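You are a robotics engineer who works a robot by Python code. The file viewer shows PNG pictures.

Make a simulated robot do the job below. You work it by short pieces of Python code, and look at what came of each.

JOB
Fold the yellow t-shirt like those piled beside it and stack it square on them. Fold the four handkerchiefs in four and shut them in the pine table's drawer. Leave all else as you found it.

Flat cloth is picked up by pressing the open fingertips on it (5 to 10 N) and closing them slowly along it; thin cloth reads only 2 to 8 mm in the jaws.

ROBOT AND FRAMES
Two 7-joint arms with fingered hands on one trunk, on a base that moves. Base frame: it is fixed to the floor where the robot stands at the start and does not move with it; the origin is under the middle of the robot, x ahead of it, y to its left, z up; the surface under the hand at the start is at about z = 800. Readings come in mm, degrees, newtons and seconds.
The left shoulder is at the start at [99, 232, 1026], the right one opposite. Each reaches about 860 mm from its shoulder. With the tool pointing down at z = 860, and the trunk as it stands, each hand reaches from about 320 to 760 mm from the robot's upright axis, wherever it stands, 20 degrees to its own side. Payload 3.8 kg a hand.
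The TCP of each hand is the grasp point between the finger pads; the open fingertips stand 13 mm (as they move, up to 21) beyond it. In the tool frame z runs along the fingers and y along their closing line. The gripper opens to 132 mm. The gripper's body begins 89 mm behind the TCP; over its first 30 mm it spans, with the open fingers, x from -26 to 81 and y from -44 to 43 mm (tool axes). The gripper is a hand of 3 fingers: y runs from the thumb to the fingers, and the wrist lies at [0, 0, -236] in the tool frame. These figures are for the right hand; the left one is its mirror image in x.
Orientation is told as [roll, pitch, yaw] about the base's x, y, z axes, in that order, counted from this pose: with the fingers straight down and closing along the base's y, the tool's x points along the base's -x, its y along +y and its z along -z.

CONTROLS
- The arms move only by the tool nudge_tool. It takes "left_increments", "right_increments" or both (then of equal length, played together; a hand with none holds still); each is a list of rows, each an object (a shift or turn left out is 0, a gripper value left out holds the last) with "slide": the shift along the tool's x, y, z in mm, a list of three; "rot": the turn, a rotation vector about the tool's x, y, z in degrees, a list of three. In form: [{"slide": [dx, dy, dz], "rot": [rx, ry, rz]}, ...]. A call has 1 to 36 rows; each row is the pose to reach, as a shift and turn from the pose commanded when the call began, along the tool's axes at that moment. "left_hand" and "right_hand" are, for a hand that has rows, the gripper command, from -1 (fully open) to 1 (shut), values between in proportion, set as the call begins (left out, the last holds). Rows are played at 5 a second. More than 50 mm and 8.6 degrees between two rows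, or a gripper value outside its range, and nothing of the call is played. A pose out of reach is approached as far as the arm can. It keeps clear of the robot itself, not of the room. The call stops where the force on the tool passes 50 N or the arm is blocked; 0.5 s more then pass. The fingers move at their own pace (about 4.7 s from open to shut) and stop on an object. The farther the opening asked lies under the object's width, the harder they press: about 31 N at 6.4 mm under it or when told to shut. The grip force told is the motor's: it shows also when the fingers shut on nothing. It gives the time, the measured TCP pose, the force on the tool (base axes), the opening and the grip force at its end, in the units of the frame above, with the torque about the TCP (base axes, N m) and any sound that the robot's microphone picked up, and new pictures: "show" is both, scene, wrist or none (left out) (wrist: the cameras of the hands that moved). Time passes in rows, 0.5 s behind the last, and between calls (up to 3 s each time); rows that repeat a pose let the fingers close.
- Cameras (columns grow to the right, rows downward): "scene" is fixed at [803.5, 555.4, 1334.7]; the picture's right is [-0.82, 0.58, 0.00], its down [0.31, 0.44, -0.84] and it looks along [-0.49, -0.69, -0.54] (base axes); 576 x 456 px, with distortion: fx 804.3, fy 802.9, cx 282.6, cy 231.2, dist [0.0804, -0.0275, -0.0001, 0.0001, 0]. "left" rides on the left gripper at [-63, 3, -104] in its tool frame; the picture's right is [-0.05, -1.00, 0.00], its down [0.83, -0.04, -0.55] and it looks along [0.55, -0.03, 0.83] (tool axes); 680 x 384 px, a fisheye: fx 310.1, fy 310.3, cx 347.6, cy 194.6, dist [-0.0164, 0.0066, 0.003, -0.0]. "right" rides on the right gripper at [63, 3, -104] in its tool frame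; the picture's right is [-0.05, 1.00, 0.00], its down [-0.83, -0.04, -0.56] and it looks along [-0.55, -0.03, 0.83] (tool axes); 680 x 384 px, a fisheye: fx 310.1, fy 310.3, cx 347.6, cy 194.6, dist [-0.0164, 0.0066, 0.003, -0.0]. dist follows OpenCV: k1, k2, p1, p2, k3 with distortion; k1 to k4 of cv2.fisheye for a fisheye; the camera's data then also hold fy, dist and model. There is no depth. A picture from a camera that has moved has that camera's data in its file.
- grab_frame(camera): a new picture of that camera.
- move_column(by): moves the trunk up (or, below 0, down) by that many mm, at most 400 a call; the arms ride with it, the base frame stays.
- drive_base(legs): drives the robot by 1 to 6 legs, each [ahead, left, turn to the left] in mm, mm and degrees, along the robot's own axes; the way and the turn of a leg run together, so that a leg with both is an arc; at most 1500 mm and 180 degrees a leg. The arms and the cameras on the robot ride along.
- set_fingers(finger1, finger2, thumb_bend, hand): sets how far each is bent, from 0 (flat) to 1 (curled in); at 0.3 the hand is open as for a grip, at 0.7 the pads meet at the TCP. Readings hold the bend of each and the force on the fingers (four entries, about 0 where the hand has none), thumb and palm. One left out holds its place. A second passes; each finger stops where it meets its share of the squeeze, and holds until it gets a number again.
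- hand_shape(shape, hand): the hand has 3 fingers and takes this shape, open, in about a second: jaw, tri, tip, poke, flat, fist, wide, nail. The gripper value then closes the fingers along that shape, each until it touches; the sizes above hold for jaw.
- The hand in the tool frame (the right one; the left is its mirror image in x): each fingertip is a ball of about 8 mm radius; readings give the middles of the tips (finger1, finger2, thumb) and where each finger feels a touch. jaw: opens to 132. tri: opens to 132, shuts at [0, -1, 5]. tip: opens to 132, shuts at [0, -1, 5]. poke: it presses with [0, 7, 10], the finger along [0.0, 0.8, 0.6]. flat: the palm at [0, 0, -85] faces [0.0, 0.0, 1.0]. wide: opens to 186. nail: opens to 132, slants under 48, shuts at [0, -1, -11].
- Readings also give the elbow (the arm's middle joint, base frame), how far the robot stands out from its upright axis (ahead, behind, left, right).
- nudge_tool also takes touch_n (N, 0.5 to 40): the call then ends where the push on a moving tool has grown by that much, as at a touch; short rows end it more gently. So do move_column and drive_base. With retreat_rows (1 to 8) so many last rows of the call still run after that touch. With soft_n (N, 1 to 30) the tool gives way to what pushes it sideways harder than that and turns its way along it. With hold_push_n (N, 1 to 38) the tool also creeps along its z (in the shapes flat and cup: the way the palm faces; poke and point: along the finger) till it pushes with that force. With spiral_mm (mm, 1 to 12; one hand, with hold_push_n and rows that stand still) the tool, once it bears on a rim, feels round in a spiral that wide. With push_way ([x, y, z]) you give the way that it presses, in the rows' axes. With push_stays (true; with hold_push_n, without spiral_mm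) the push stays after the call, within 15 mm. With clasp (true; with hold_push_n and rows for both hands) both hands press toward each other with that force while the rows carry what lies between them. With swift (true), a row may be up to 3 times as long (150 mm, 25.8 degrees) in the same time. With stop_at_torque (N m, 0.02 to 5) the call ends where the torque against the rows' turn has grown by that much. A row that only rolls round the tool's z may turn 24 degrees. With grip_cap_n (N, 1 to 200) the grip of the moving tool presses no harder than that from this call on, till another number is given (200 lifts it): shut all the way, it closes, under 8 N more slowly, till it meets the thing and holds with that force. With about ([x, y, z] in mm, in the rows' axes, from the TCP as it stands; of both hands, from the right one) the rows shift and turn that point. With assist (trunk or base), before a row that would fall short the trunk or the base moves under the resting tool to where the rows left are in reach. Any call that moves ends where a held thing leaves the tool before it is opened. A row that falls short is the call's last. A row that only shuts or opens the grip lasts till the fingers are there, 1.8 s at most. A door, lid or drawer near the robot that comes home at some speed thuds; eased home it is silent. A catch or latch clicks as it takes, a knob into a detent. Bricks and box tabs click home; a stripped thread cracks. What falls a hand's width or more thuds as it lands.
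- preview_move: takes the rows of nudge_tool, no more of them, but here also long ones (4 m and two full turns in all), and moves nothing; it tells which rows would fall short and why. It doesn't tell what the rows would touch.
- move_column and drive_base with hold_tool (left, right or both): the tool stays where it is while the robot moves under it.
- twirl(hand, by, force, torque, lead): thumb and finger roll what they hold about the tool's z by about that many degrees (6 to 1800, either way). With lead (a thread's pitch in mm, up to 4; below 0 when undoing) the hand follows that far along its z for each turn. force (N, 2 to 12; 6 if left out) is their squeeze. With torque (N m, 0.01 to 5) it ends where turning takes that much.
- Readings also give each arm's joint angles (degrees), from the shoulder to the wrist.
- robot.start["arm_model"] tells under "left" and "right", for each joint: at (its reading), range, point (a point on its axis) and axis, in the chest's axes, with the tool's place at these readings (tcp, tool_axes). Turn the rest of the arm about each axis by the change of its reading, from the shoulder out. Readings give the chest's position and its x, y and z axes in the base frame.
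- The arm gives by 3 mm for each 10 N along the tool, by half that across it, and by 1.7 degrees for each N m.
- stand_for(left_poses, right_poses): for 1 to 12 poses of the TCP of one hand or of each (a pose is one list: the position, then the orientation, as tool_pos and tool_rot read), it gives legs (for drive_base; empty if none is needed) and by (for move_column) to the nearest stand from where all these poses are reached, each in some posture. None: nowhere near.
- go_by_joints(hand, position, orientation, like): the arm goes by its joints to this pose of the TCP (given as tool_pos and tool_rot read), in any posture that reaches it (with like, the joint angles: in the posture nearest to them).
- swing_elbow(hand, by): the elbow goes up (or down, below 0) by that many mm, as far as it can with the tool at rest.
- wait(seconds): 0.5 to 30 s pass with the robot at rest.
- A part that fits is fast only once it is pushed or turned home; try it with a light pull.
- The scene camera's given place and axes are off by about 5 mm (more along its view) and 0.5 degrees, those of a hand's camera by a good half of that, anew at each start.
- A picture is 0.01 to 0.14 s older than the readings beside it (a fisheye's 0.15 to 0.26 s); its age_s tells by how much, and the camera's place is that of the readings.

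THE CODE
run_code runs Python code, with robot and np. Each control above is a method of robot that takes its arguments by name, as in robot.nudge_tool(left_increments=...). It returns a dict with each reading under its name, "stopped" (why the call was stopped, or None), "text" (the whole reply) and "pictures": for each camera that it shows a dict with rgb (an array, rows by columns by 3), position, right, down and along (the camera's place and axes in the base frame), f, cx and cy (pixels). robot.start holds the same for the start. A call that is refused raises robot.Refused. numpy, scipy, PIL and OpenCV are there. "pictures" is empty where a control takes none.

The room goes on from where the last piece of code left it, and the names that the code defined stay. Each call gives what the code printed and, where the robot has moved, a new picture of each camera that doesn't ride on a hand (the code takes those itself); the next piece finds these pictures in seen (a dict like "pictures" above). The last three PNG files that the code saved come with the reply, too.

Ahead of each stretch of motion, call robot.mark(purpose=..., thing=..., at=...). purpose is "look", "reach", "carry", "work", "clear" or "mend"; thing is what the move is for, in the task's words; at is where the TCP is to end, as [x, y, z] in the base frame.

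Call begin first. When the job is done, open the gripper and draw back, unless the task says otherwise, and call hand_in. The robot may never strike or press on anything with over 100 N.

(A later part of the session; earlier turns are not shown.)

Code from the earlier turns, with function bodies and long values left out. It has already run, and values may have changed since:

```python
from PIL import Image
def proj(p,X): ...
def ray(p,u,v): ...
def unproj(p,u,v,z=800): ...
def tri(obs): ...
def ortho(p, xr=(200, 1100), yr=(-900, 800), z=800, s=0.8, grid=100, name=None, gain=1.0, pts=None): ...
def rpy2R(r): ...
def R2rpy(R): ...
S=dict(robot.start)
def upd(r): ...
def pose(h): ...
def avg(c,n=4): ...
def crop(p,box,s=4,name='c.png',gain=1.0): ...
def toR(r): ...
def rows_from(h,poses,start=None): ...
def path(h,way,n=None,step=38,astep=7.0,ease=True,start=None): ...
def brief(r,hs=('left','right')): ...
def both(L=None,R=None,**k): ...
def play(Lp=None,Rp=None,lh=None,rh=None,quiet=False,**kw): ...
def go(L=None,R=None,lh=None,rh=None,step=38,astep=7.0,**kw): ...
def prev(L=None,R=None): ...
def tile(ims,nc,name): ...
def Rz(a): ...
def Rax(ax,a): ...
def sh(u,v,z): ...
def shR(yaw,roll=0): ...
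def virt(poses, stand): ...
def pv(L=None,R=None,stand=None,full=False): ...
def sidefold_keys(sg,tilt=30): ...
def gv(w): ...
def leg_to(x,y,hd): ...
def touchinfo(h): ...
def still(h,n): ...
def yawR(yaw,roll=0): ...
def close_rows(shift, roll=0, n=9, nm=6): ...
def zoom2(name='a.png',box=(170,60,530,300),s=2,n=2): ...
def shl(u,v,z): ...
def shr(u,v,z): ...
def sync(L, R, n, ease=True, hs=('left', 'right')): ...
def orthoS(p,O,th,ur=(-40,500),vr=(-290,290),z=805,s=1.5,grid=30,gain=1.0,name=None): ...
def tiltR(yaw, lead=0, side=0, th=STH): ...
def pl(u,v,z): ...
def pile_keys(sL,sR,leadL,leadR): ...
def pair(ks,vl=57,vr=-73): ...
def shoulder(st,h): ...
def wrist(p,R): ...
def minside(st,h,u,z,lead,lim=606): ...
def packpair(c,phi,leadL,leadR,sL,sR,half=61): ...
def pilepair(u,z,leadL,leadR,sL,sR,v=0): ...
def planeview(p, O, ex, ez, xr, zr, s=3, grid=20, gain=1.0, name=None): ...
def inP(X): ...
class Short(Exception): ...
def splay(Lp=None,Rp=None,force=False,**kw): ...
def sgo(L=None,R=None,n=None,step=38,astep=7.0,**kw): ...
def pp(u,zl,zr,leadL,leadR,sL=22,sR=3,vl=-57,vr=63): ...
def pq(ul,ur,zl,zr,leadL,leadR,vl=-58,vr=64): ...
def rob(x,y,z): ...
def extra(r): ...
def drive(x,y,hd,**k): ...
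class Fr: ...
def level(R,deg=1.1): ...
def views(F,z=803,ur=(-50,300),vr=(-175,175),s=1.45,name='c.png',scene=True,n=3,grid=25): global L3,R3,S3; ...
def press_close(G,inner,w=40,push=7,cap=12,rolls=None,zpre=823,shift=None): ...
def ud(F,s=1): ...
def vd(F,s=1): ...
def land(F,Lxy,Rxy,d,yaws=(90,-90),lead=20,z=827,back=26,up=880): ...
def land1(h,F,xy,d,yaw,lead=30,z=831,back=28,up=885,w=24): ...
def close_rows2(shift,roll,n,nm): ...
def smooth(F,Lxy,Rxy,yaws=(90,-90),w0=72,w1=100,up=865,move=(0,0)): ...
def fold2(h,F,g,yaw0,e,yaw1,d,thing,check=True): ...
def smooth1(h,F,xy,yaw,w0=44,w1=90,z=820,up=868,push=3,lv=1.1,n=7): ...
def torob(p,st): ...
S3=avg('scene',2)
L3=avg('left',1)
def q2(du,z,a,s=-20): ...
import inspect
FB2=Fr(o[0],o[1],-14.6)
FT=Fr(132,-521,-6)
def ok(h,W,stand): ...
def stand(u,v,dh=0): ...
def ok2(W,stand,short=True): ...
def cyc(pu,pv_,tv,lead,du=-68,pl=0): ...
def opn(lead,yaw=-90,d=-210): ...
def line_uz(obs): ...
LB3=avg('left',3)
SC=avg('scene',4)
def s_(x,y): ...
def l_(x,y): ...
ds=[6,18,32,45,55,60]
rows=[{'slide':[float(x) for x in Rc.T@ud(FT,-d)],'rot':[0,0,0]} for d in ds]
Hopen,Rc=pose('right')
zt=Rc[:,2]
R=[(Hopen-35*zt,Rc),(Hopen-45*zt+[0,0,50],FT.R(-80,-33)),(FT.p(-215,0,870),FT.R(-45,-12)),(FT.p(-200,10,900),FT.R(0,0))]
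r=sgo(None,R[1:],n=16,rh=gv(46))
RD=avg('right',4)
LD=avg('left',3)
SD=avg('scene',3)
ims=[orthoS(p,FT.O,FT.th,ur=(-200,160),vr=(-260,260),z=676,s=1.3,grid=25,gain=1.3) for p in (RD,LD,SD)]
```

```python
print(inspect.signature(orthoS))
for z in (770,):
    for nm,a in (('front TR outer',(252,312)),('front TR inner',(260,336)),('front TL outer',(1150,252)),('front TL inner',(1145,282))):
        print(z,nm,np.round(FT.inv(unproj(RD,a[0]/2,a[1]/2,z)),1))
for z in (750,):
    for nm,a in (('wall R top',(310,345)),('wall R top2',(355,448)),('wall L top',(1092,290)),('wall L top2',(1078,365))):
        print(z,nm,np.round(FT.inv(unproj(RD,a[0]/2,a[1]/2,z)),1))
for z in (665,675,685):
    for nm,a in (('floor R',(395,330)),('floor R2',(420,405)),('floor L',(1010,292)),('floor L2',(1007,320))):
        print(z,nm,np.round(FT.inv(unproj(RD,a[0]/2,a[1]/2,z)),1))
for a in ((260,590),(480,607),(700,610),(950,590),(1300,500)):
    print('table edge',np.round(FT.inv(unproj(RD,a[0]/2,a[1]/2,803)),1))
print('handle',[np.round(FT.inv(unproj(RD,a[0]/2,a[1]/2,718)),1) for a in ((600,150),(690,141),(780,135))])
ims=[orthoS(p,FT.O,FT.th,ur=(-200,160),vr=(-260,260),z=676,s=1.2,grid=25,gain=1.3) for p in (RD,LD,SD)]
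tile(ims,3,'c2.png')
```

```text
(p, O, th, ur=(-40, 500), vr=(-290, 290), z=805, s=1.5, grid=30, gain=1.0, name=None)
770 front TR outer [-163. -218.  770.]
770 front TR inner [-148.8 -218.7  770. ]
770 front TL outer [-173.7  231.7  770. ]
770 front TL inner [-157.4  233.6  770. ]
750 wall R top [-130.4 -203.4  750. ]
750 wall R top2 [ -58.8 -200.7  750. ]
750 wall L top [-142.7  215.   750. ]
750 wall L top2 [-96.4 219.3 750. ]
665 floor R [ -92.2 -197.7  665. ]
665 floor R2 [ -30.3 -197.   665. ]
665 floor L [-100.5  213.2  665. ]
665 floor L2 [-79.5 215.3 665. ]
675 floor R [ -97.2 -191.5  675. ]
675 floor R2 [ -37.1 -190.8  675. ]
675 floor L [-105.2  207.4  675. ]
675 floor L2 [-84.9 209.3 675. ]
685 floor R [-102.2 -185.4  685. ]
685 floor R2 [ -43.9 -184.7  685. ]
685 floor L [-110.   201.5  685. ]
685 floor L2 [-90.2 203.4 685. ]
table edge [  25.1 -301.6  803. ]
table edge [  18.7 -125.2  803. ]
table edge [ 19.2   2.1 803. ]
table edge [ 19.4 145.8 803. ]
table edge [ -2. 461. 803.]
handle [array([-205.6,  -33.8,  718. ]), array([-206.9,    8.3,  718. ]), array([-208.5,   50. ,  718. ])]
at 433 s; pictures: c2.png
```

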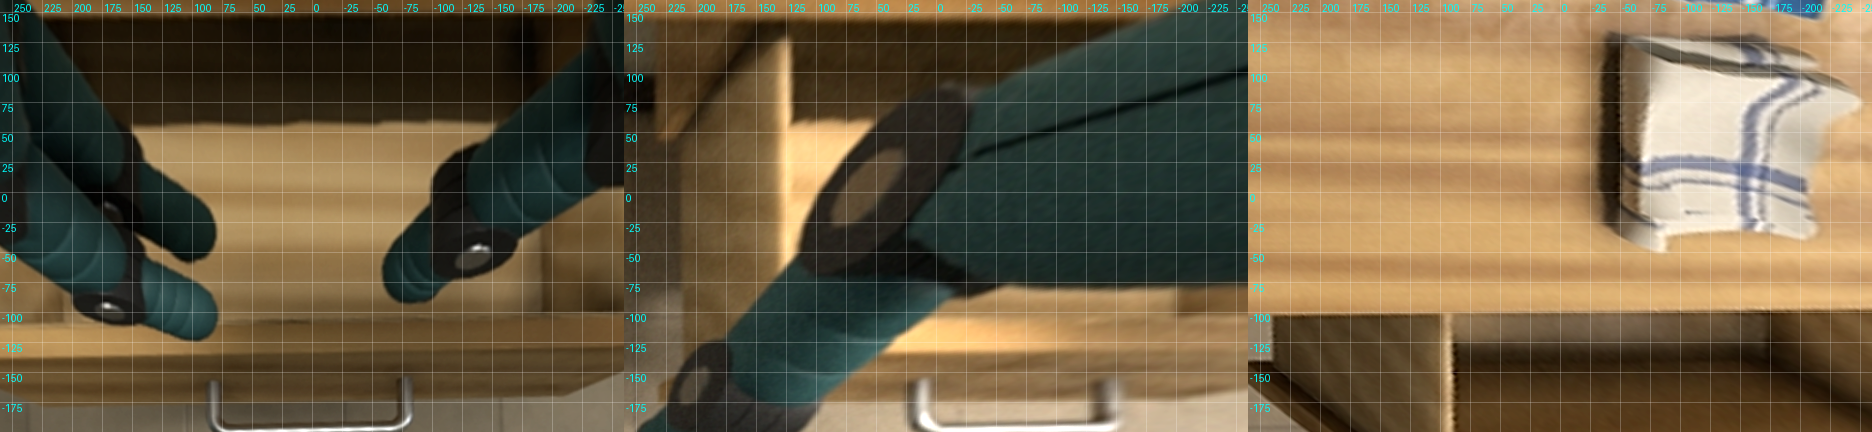

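```python
gB=FB2.p(0,-108,0); print(FT.inv(gB))
for su,sv in ((-378,110),(-378,130)):
    print(ok2(cyc(296,58,55,8,du=-60),stand(su,sv))); print(ok2(cyc(308,-205,-115,15,du=-60),stand(su,sv)))
robot.mark(purpose='reach',thing='blue handkerchief',at=[float(gB[0]),float(gB[1]),816.])
st=stand(-378,120)
r=drive(*st)
print(FT.inv(np.r_[S['robot x, y, heading'][:2],0]), r['stopped'])
RE=avg('right',3); LE=avg('left',3)
Image.fromarray(np.clip(RE['rgb']*1.3,0,255).astype(np.uint8)).resize((1360,768),Image.LANCZOS).save('b.png')
Image.fromarray(np.clip(LE['rgb']*1.1,0,255).astype(np.uint8)).resize((1360,768),Image.LANCZOS).save('l.png')
```

```text
[294.7936224   56.73062029   0.        ]
every row is in reach
every row is in reach
every row is in reach
every row is in reach
t 434.9 stopped None
  left [199.2, -114.0, 923.1] [0.3, 0.2, 73.8] F [0.1, 0.2, -0.2] w 39.1 gf 0.0 elb [33.9, 133.0, 1131.1] q [138.8, 99.1, -87.4, 125.2, -66.5, 93.4, 45.2]
  right [248.7, -493.2, 899.6] [0.1, -0.1, -5.8] F [0.3, 0.2, 0.2] w 46.5 gf 0.0 elb [123.1, -756.1, 1065.9] q [119.2, 54.8, -61.9, 102.4, 99.4, -102.5, -13.9]
['robot x, y, heading: [-232.6, -359.4, -5.9]', 'stands out: [540.0, 280.0, 590.0, 430.0]', 'stops so far: 1']
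[-379.49448272  122.60366058    0.        ] None
at 435 s; pictures: scene, b.png, l.png
```

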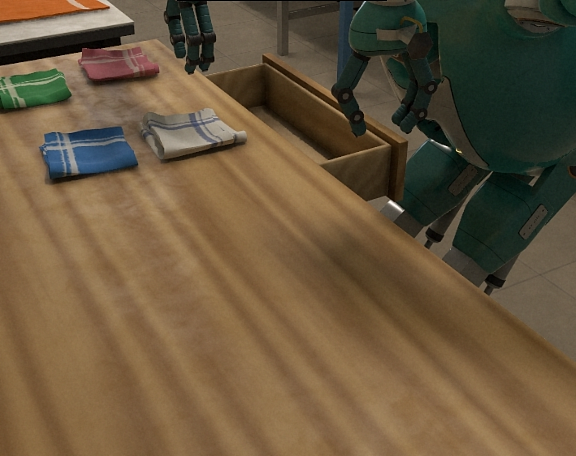

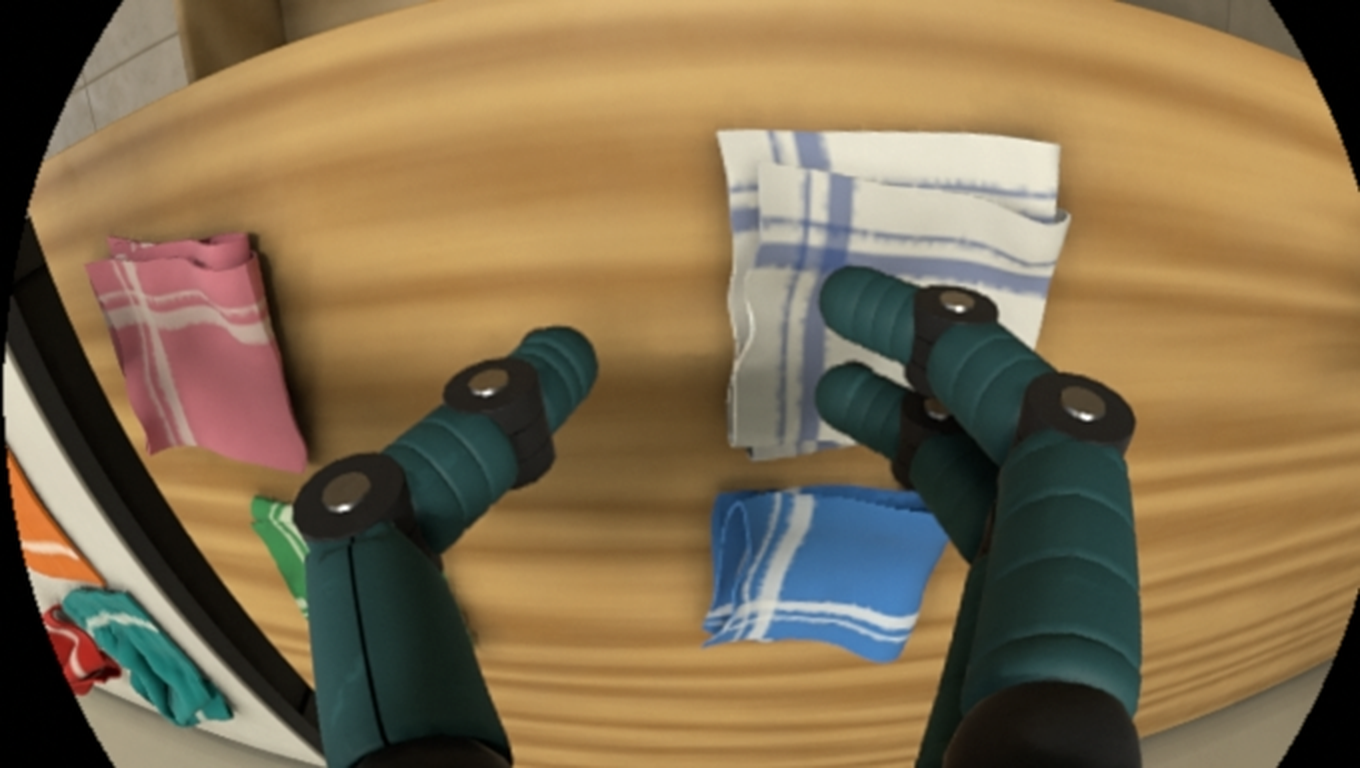

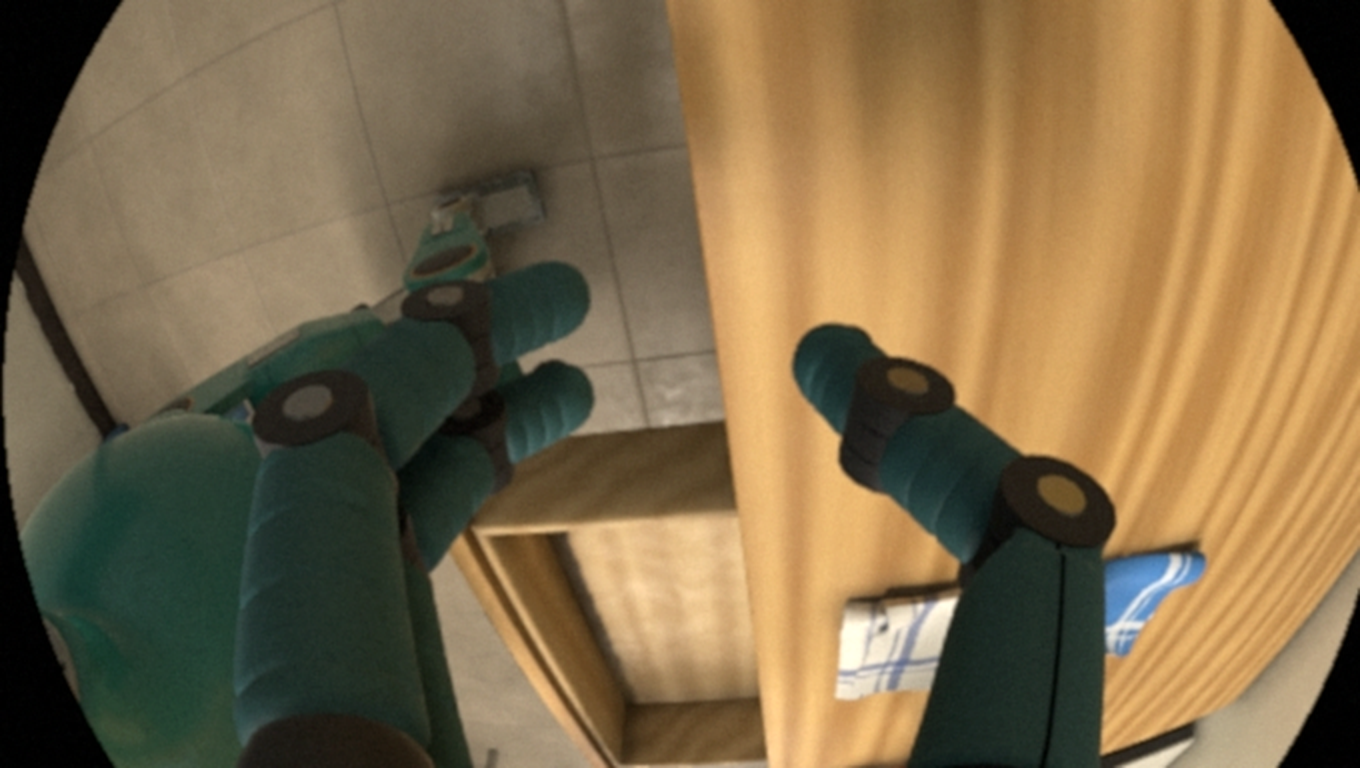

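```python
r=sgo(None,[(FB2.p(-70,-108,878),FB2.R(4)),(FB2.p(0,-105,858),FB2.R(0))],n=8,rh=gv(46))
R3=avg('right',4)
ims=[orthoS(p,FB2.O,FB2.th,ur=(-100,100),vr=(-170,50),z=806,s=3.2,grid=20,gain=1.3) for p in (RE,R3)]
tile(ims,2,'c.png')
```

```text
t 437.0 stopped None
  right [431.6, -492.8, 858.0] [-0.2, 0.0, -14.2] F [0.2, 0.4, -0.1] w 46.5 gf 0.0 elb [164.0, -620.0, 1057.0] q [124.6, 30.0, -71.1, 39.6, 89.3, -97.4, -44.6]
at 437 s; pictures: scene, c.png
```

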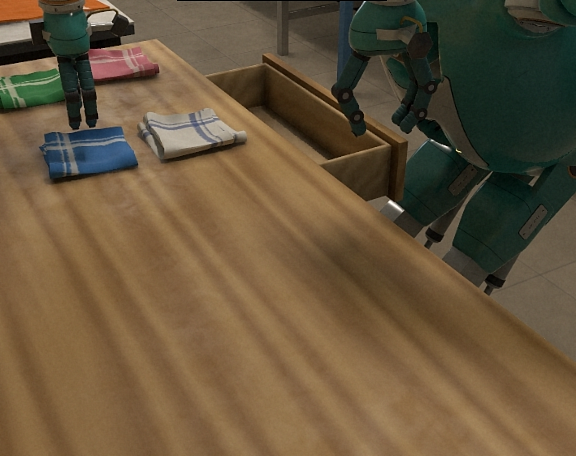

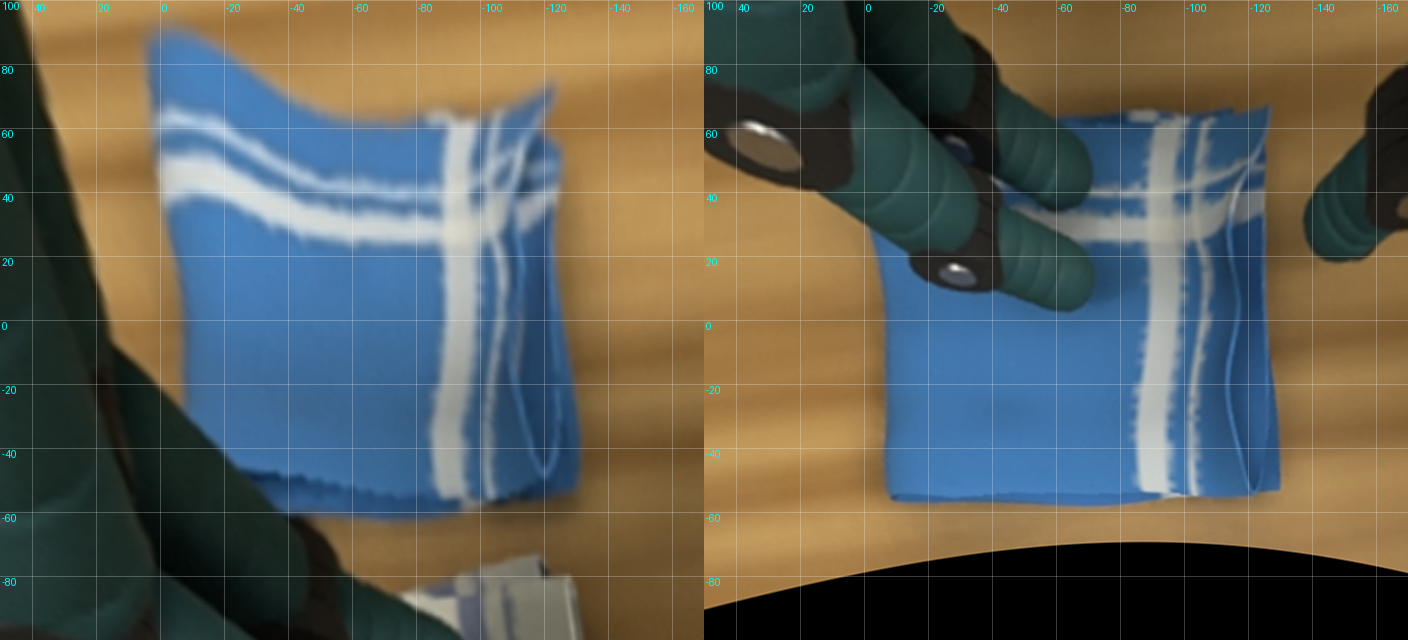

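```python
def pick(F,u,vedge,yaw,thing,w=46,lead=0,out=14):
    robot.mark(purpose='reach',thing=thing,at=[float(x) for x in F.p(u,vedge+w/2+8-out,816)])
    press_close({'right':(F.p(u,vedge+w/2+8-out,0),level(F.R(yaw,lead),2.5))},{'right':vd(F,1)},w=w,push=7,cap=14,zpre=826)
pick(FB2,5,-126,0,'blue handkerchief')
robot.mark(purpose='carry',thing='blue handkerchief: into the drawer',at=[float(x) for x in FT.p(-58,75,700)])
r=sgo(None,[(FB2.p(2,-85,850),FB2.R(0)),(FB2.p(-10,-68,900),FB2.R(2)),(FB2.p(-45,-55,942),FB2.R(5))],n=8)
def look(name='c.png'):
    global R3,L3,S3
    R3=avg('right',3); L3=avg('left',3); S3=avg('scene',3)
    ims=[Image.fromarray(np.clip(p['rgb']*g,0,255).astype(np.uint8)) for p,g in ((R3,1.3),(L3,1.1))]
    ims=[i.resize((952,538),Image.LANCZOS) for i in ims]
    tile(ims,2,name)
look(); crop(S3,(0,20,260,220),4,'s.png',1.5)
```

```text
pressed right [436.7, -496.6, 816.8] [0.0, -0.3, 5.6] [0.16, -0.07, 0.01] [0.0, 0.0, 0.0, 0.1, 0.0, 0.1]
t 442.3 stopped None
  right [441.0, -476.5, 818.7] [2.9, -0.1, -14.9] F [0.3, 2.0, 7.1] w 4.7 gf 11.4 elb [166.0, -611.0, 1034.0] q [121.0, 27.5, -69.5, 37.1, 88.0, -92.3, -45.0]
t 444.3 stopped None
  right [401.3, -434.4, 938.1] [0.0, 0.2, -9.6] F [0.2, 0.2, -0.1] w 4.7 gf 13.7 elb [158.9, -588.8, 1094.9] q [131.5, 26.1, -65.3, 40.6, 88.6, -105.8, -42.1]
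at 445 s; pictures: scene, c.png, s.png
```

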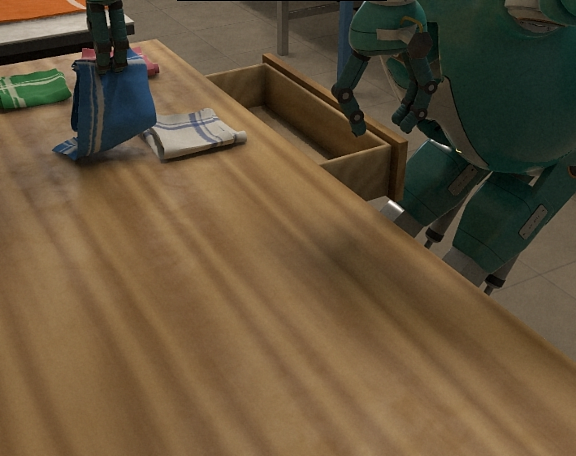

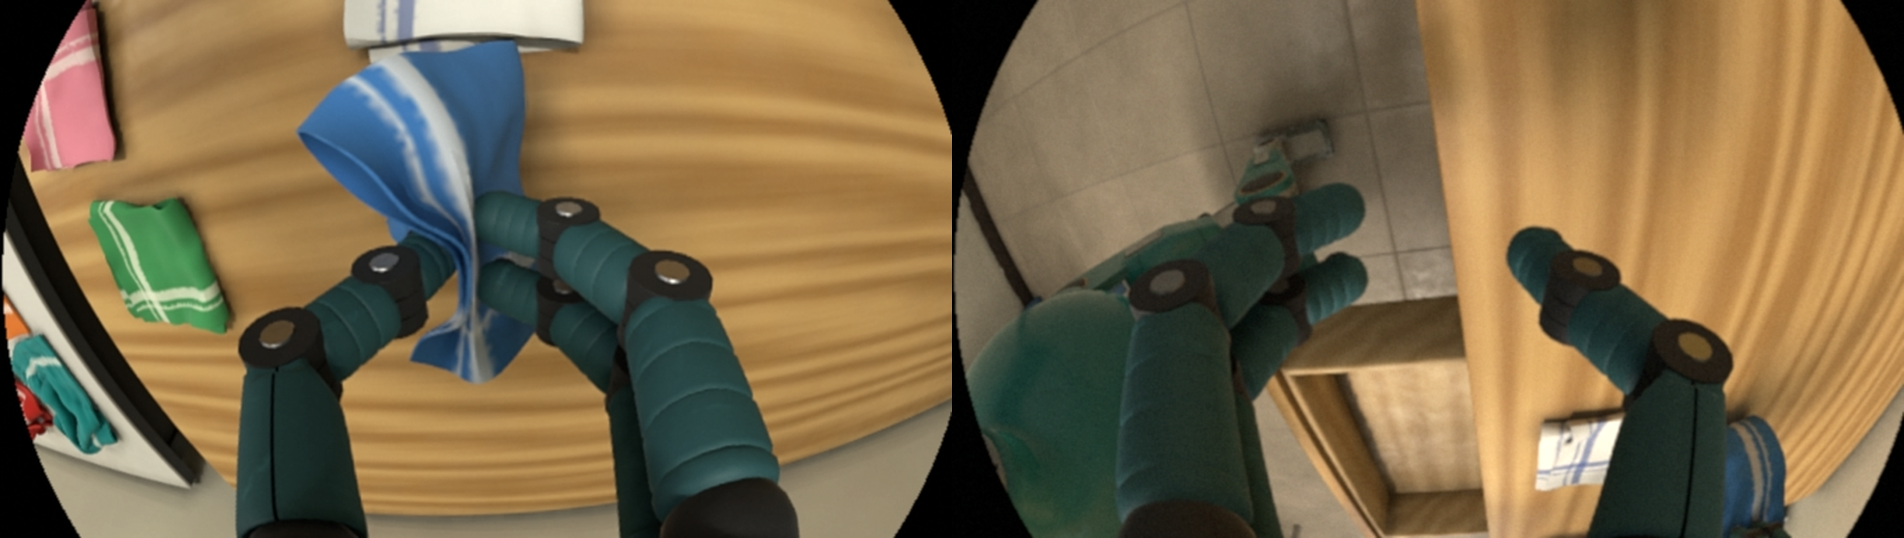

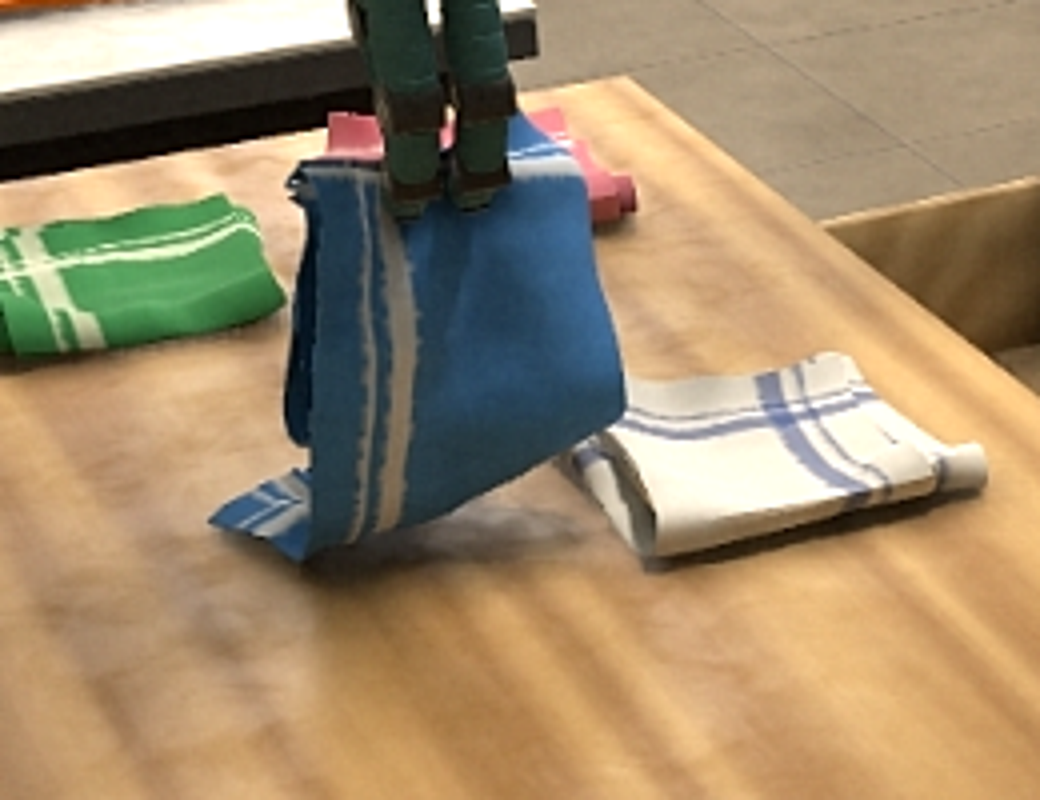

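```python
S3=avg('scene',6)
for nm,a in (('corner',(210,520)),('bend',(300,560)),('flap back',(300,468))):
    print(nm,np.round(FB2.inv(unproj(S3,a[0]/4,20+a[1]/4,803)),1))
print(np.round(FB2.inv(np.array(S['right_tool_pos'])),1))
ims=[orthoS(p,FB2.O,FB2.th,ur=(-140,140),vr=(-190,50),z=804,s=2.6,grid=20,gain=1.4) for p in (R3,S3,L3)]
tile(ims,3,'c.png')
crop(R3,(190,10,480,300),3.5,'r.png',1.5)
crop(S3,(30,40,180,180),7,'s.png',1.8)
```

```text
corner [ 37.2 -83.1 803. ]
bend [ 12.  -41.2 803. ]
flap back [   0.9 -114.4  803. ]
[-44.2 -56.5 938.1]
at 445 s; pictures: c.png, r.png, s.png
```

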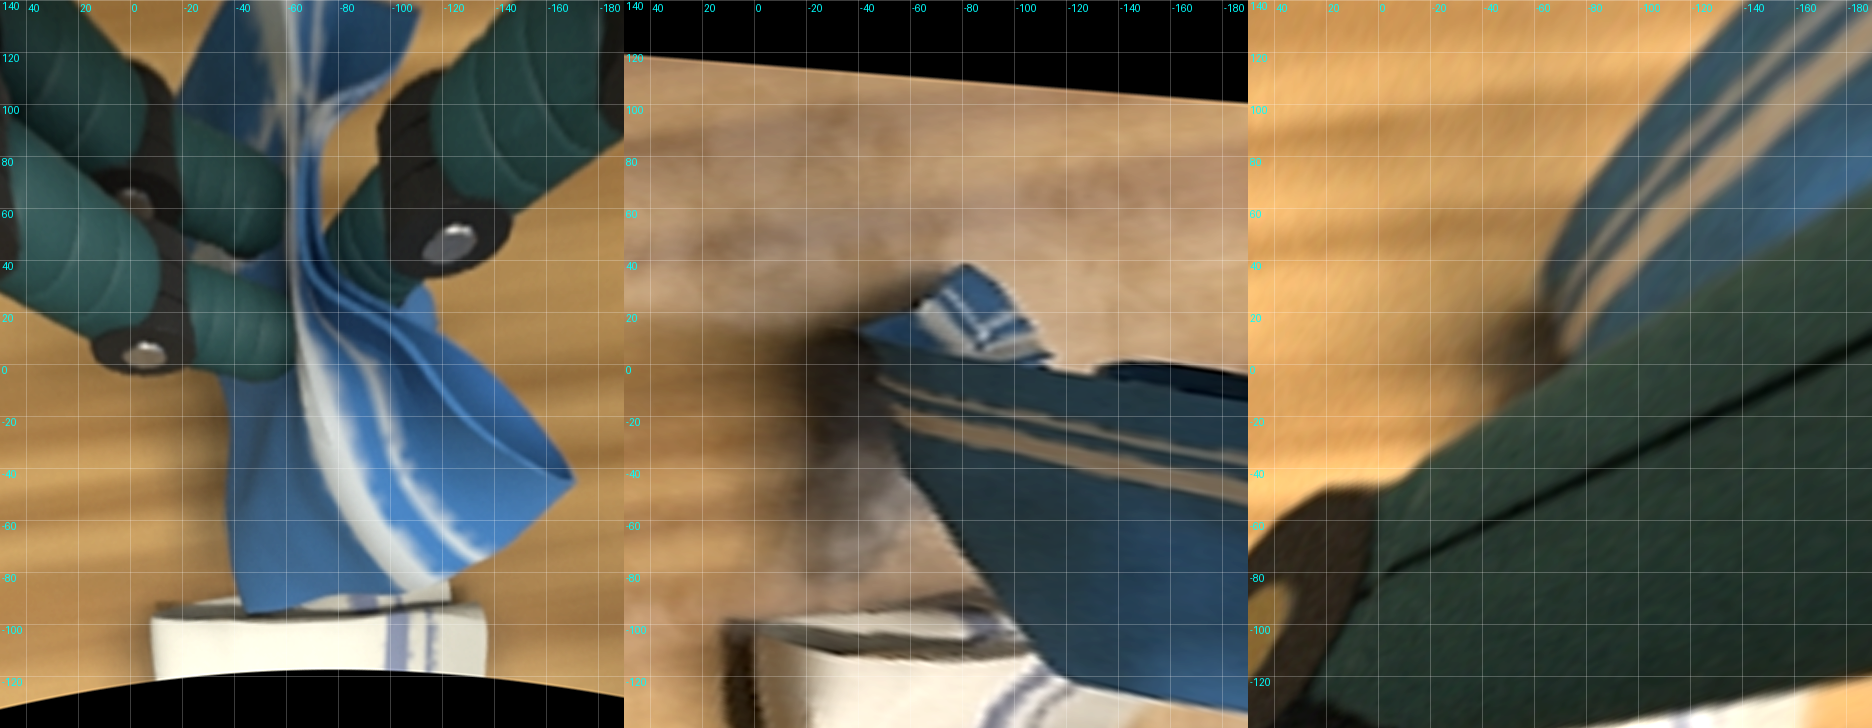

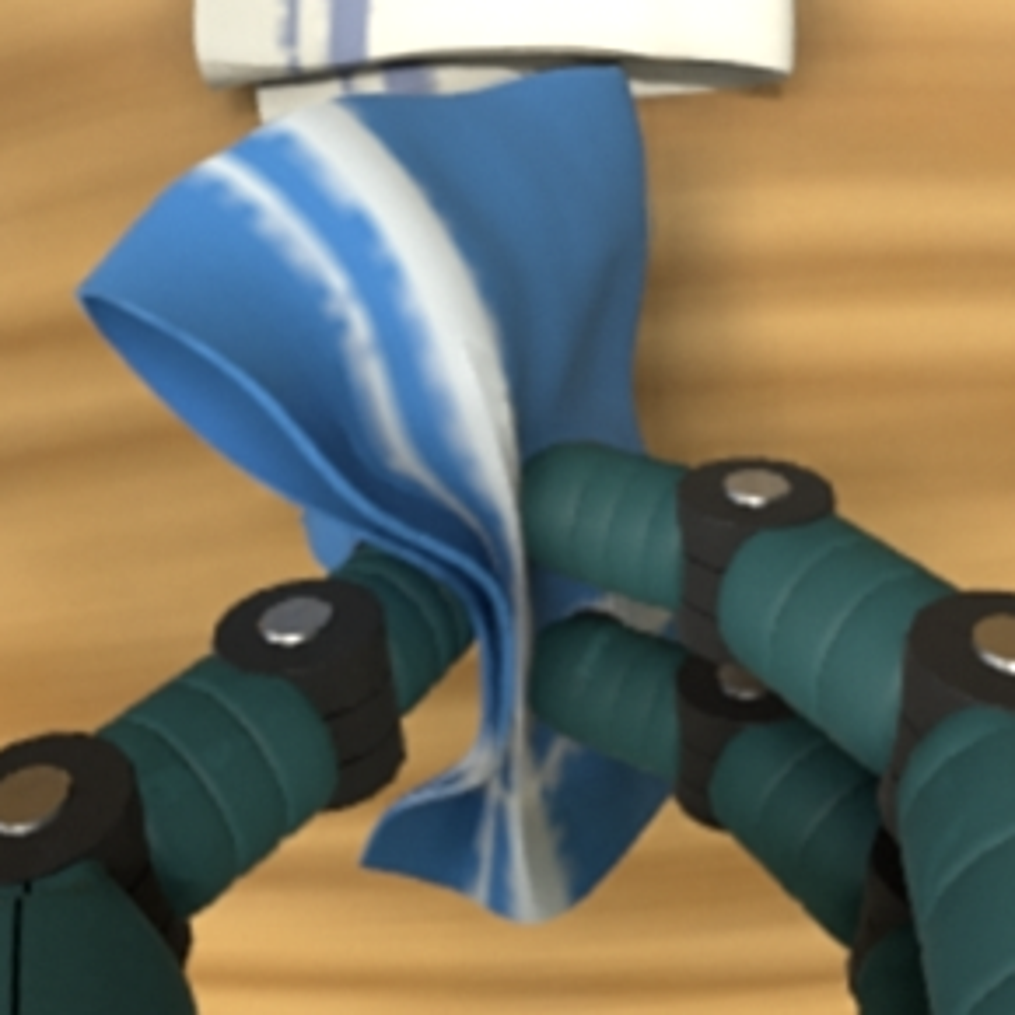

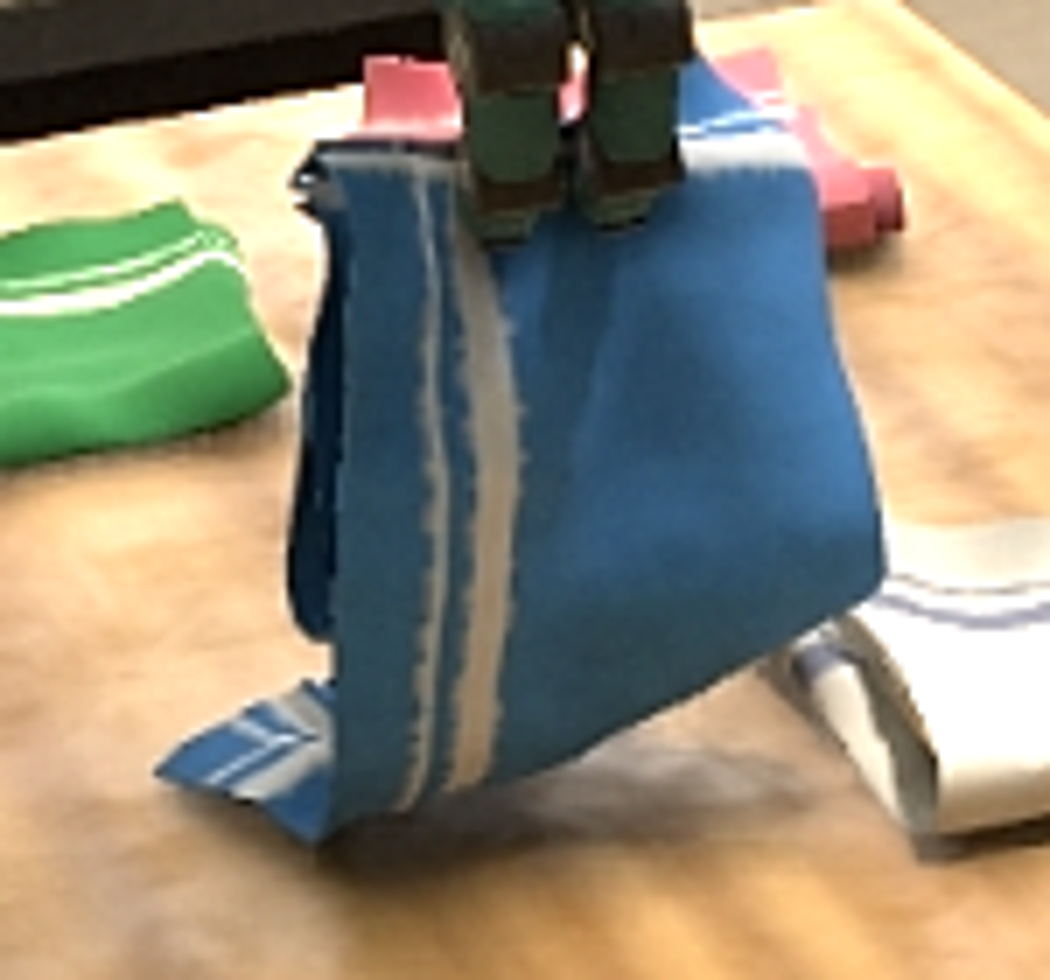

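```python
W=[(FB2.p(-32,-20,930),FB2.R(3,-2,-8)),(FB2.p(-20,20,912),FB2.R(0,-4,-16)),(FB2.p(-18,38,888),FB2.R(0,-4,-20))]
t=pv(None,W)
robot.mark(purpose='mend',thing='blue handkerchief: lay the loose layer back under',at=[float(x) for x in FB2.p(-18,-35,830)])
r=sgo(None,W,n=10)
R3=avg('right',3);L3=avg('left',3);S3=avg('scene',5)
ims=[orthoS(p,FB2.O,FB2.th,ur=(-140,140),vr=(-150,90),z=804,s=2.6,grid=20,gain=1.4) for p in (R3,S3,L3)]
tile(ims,3,'c.png')
crop(S3,(20,60,200,230),6,'s.png',1.8)
```

```text
None every row is in reach
t 447.2 stopped None
  right [450.8, -349.5, 887.1] [19.7, -4.2, -14.9] F [0.5, 0.0, 0.3] w 4.7 gf 13.9 elb [164.2, -576.1, 1053.0] q [125.0, 21.9, -61.3, 38.3, 89.7, -83.6, -38.2]
at 447 s; pictures: scene, c.png, s.png
```

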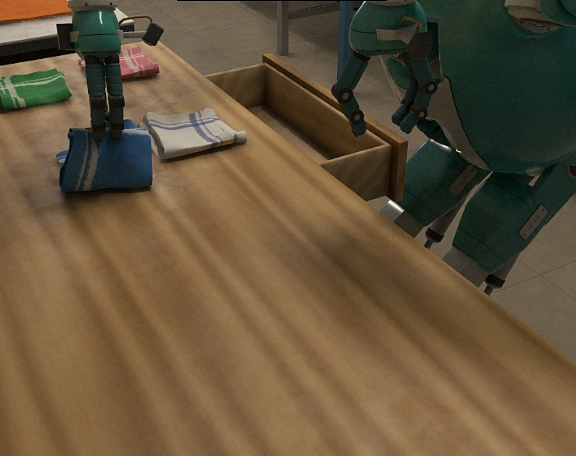

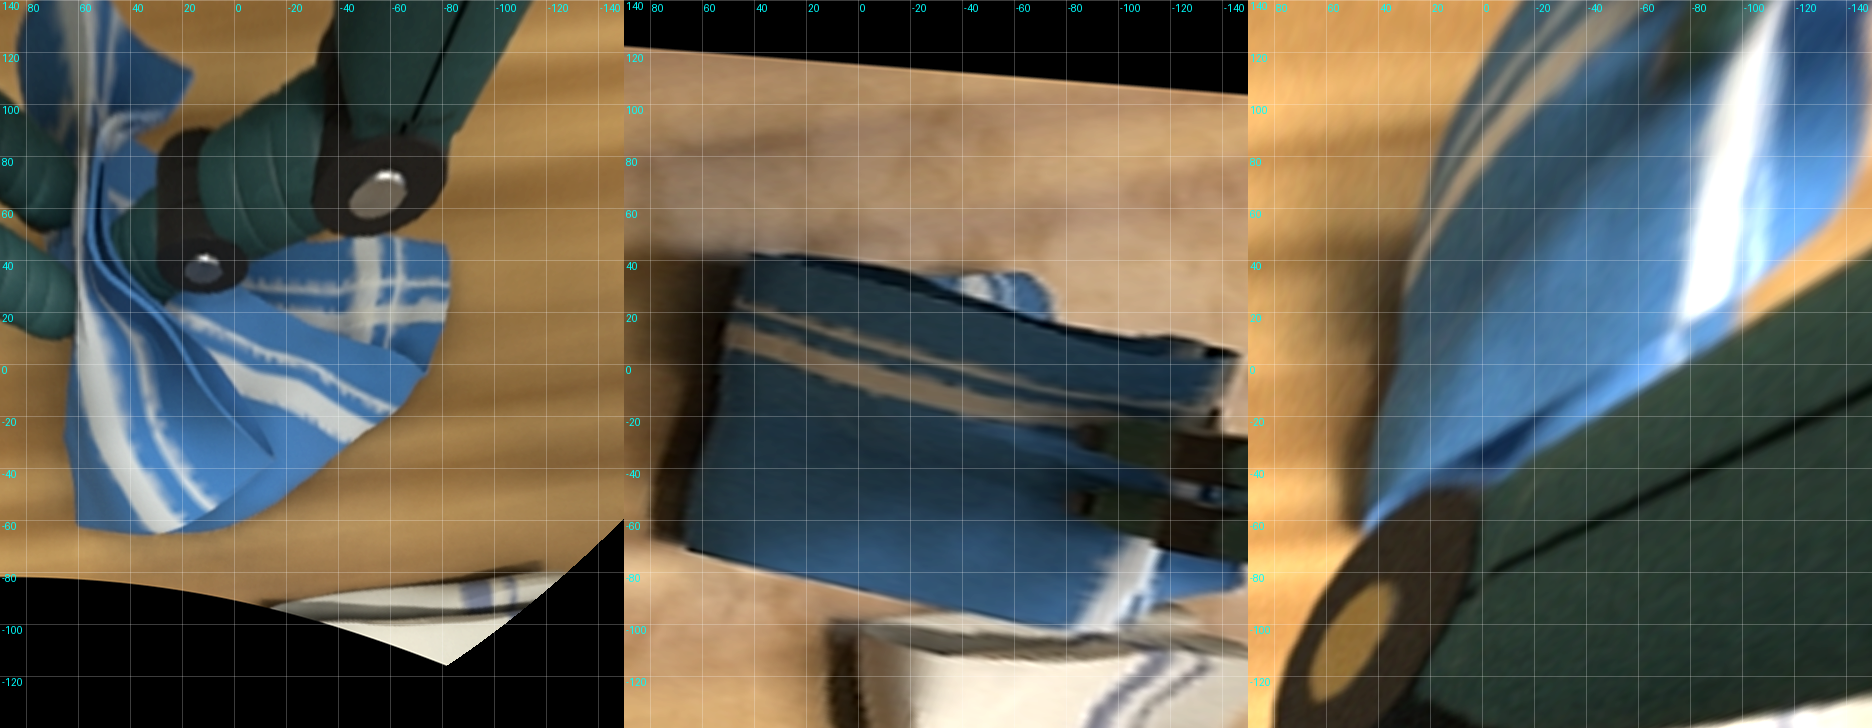

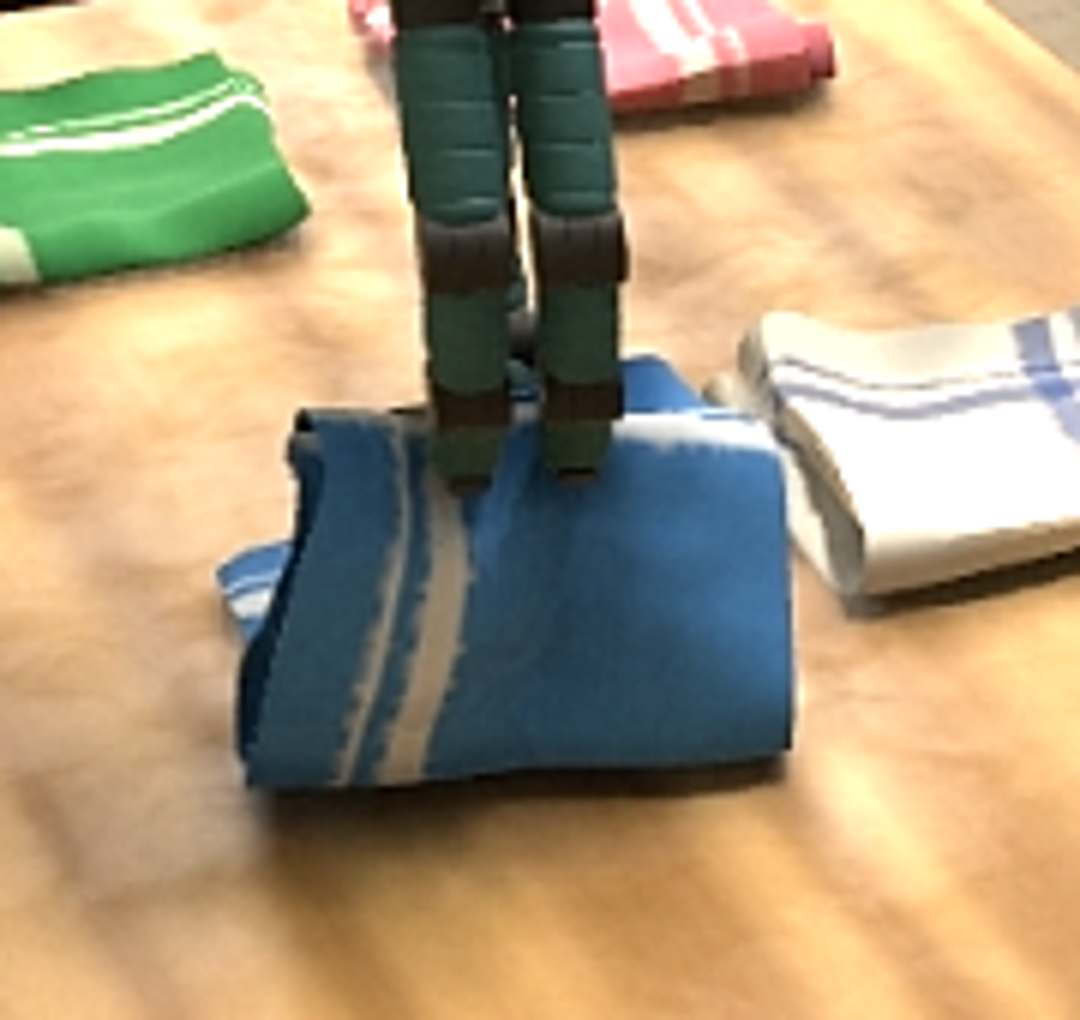

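```python
W=[(FB2.p(-16,8,876),FB2.R(0,-3,-24)),(FB2.p(-15,-20,860),FB2.R(0,-2,-28))]
r=sgo(None,W,n=4,quiet=True)
land1('right',FB2,(-14,-45),-1,0,z=833,up=880)
R3=avg('right',3);L3=avg('left',3);S3=avg('scene',5)
ims=[orthoS(p,FB2.O,FB2.th,ur=(-140,140),vr=(-150,90),z=806,s=2.6,grid=20,gain=1.4) for p in (R3,S3,L3)]
tile(ims,3,'c.png')
crop(S3,(20,60,200,230),6,'s.png',1.8)
```

```text
t 453.2 stopped None
  right [425.8, -458.1, 880.7] [0.1, -0.2, -14.4] F [-0.1, 0.5, 0.4] w 24.5 gf 0.0 elb [164.0, -595.1, 1066.0] q [127.1, 26.0, -67.9, 37.2, 87.2, -100.0, -42.3]
at 453 s; pictures: scene, c.png, s.png
```

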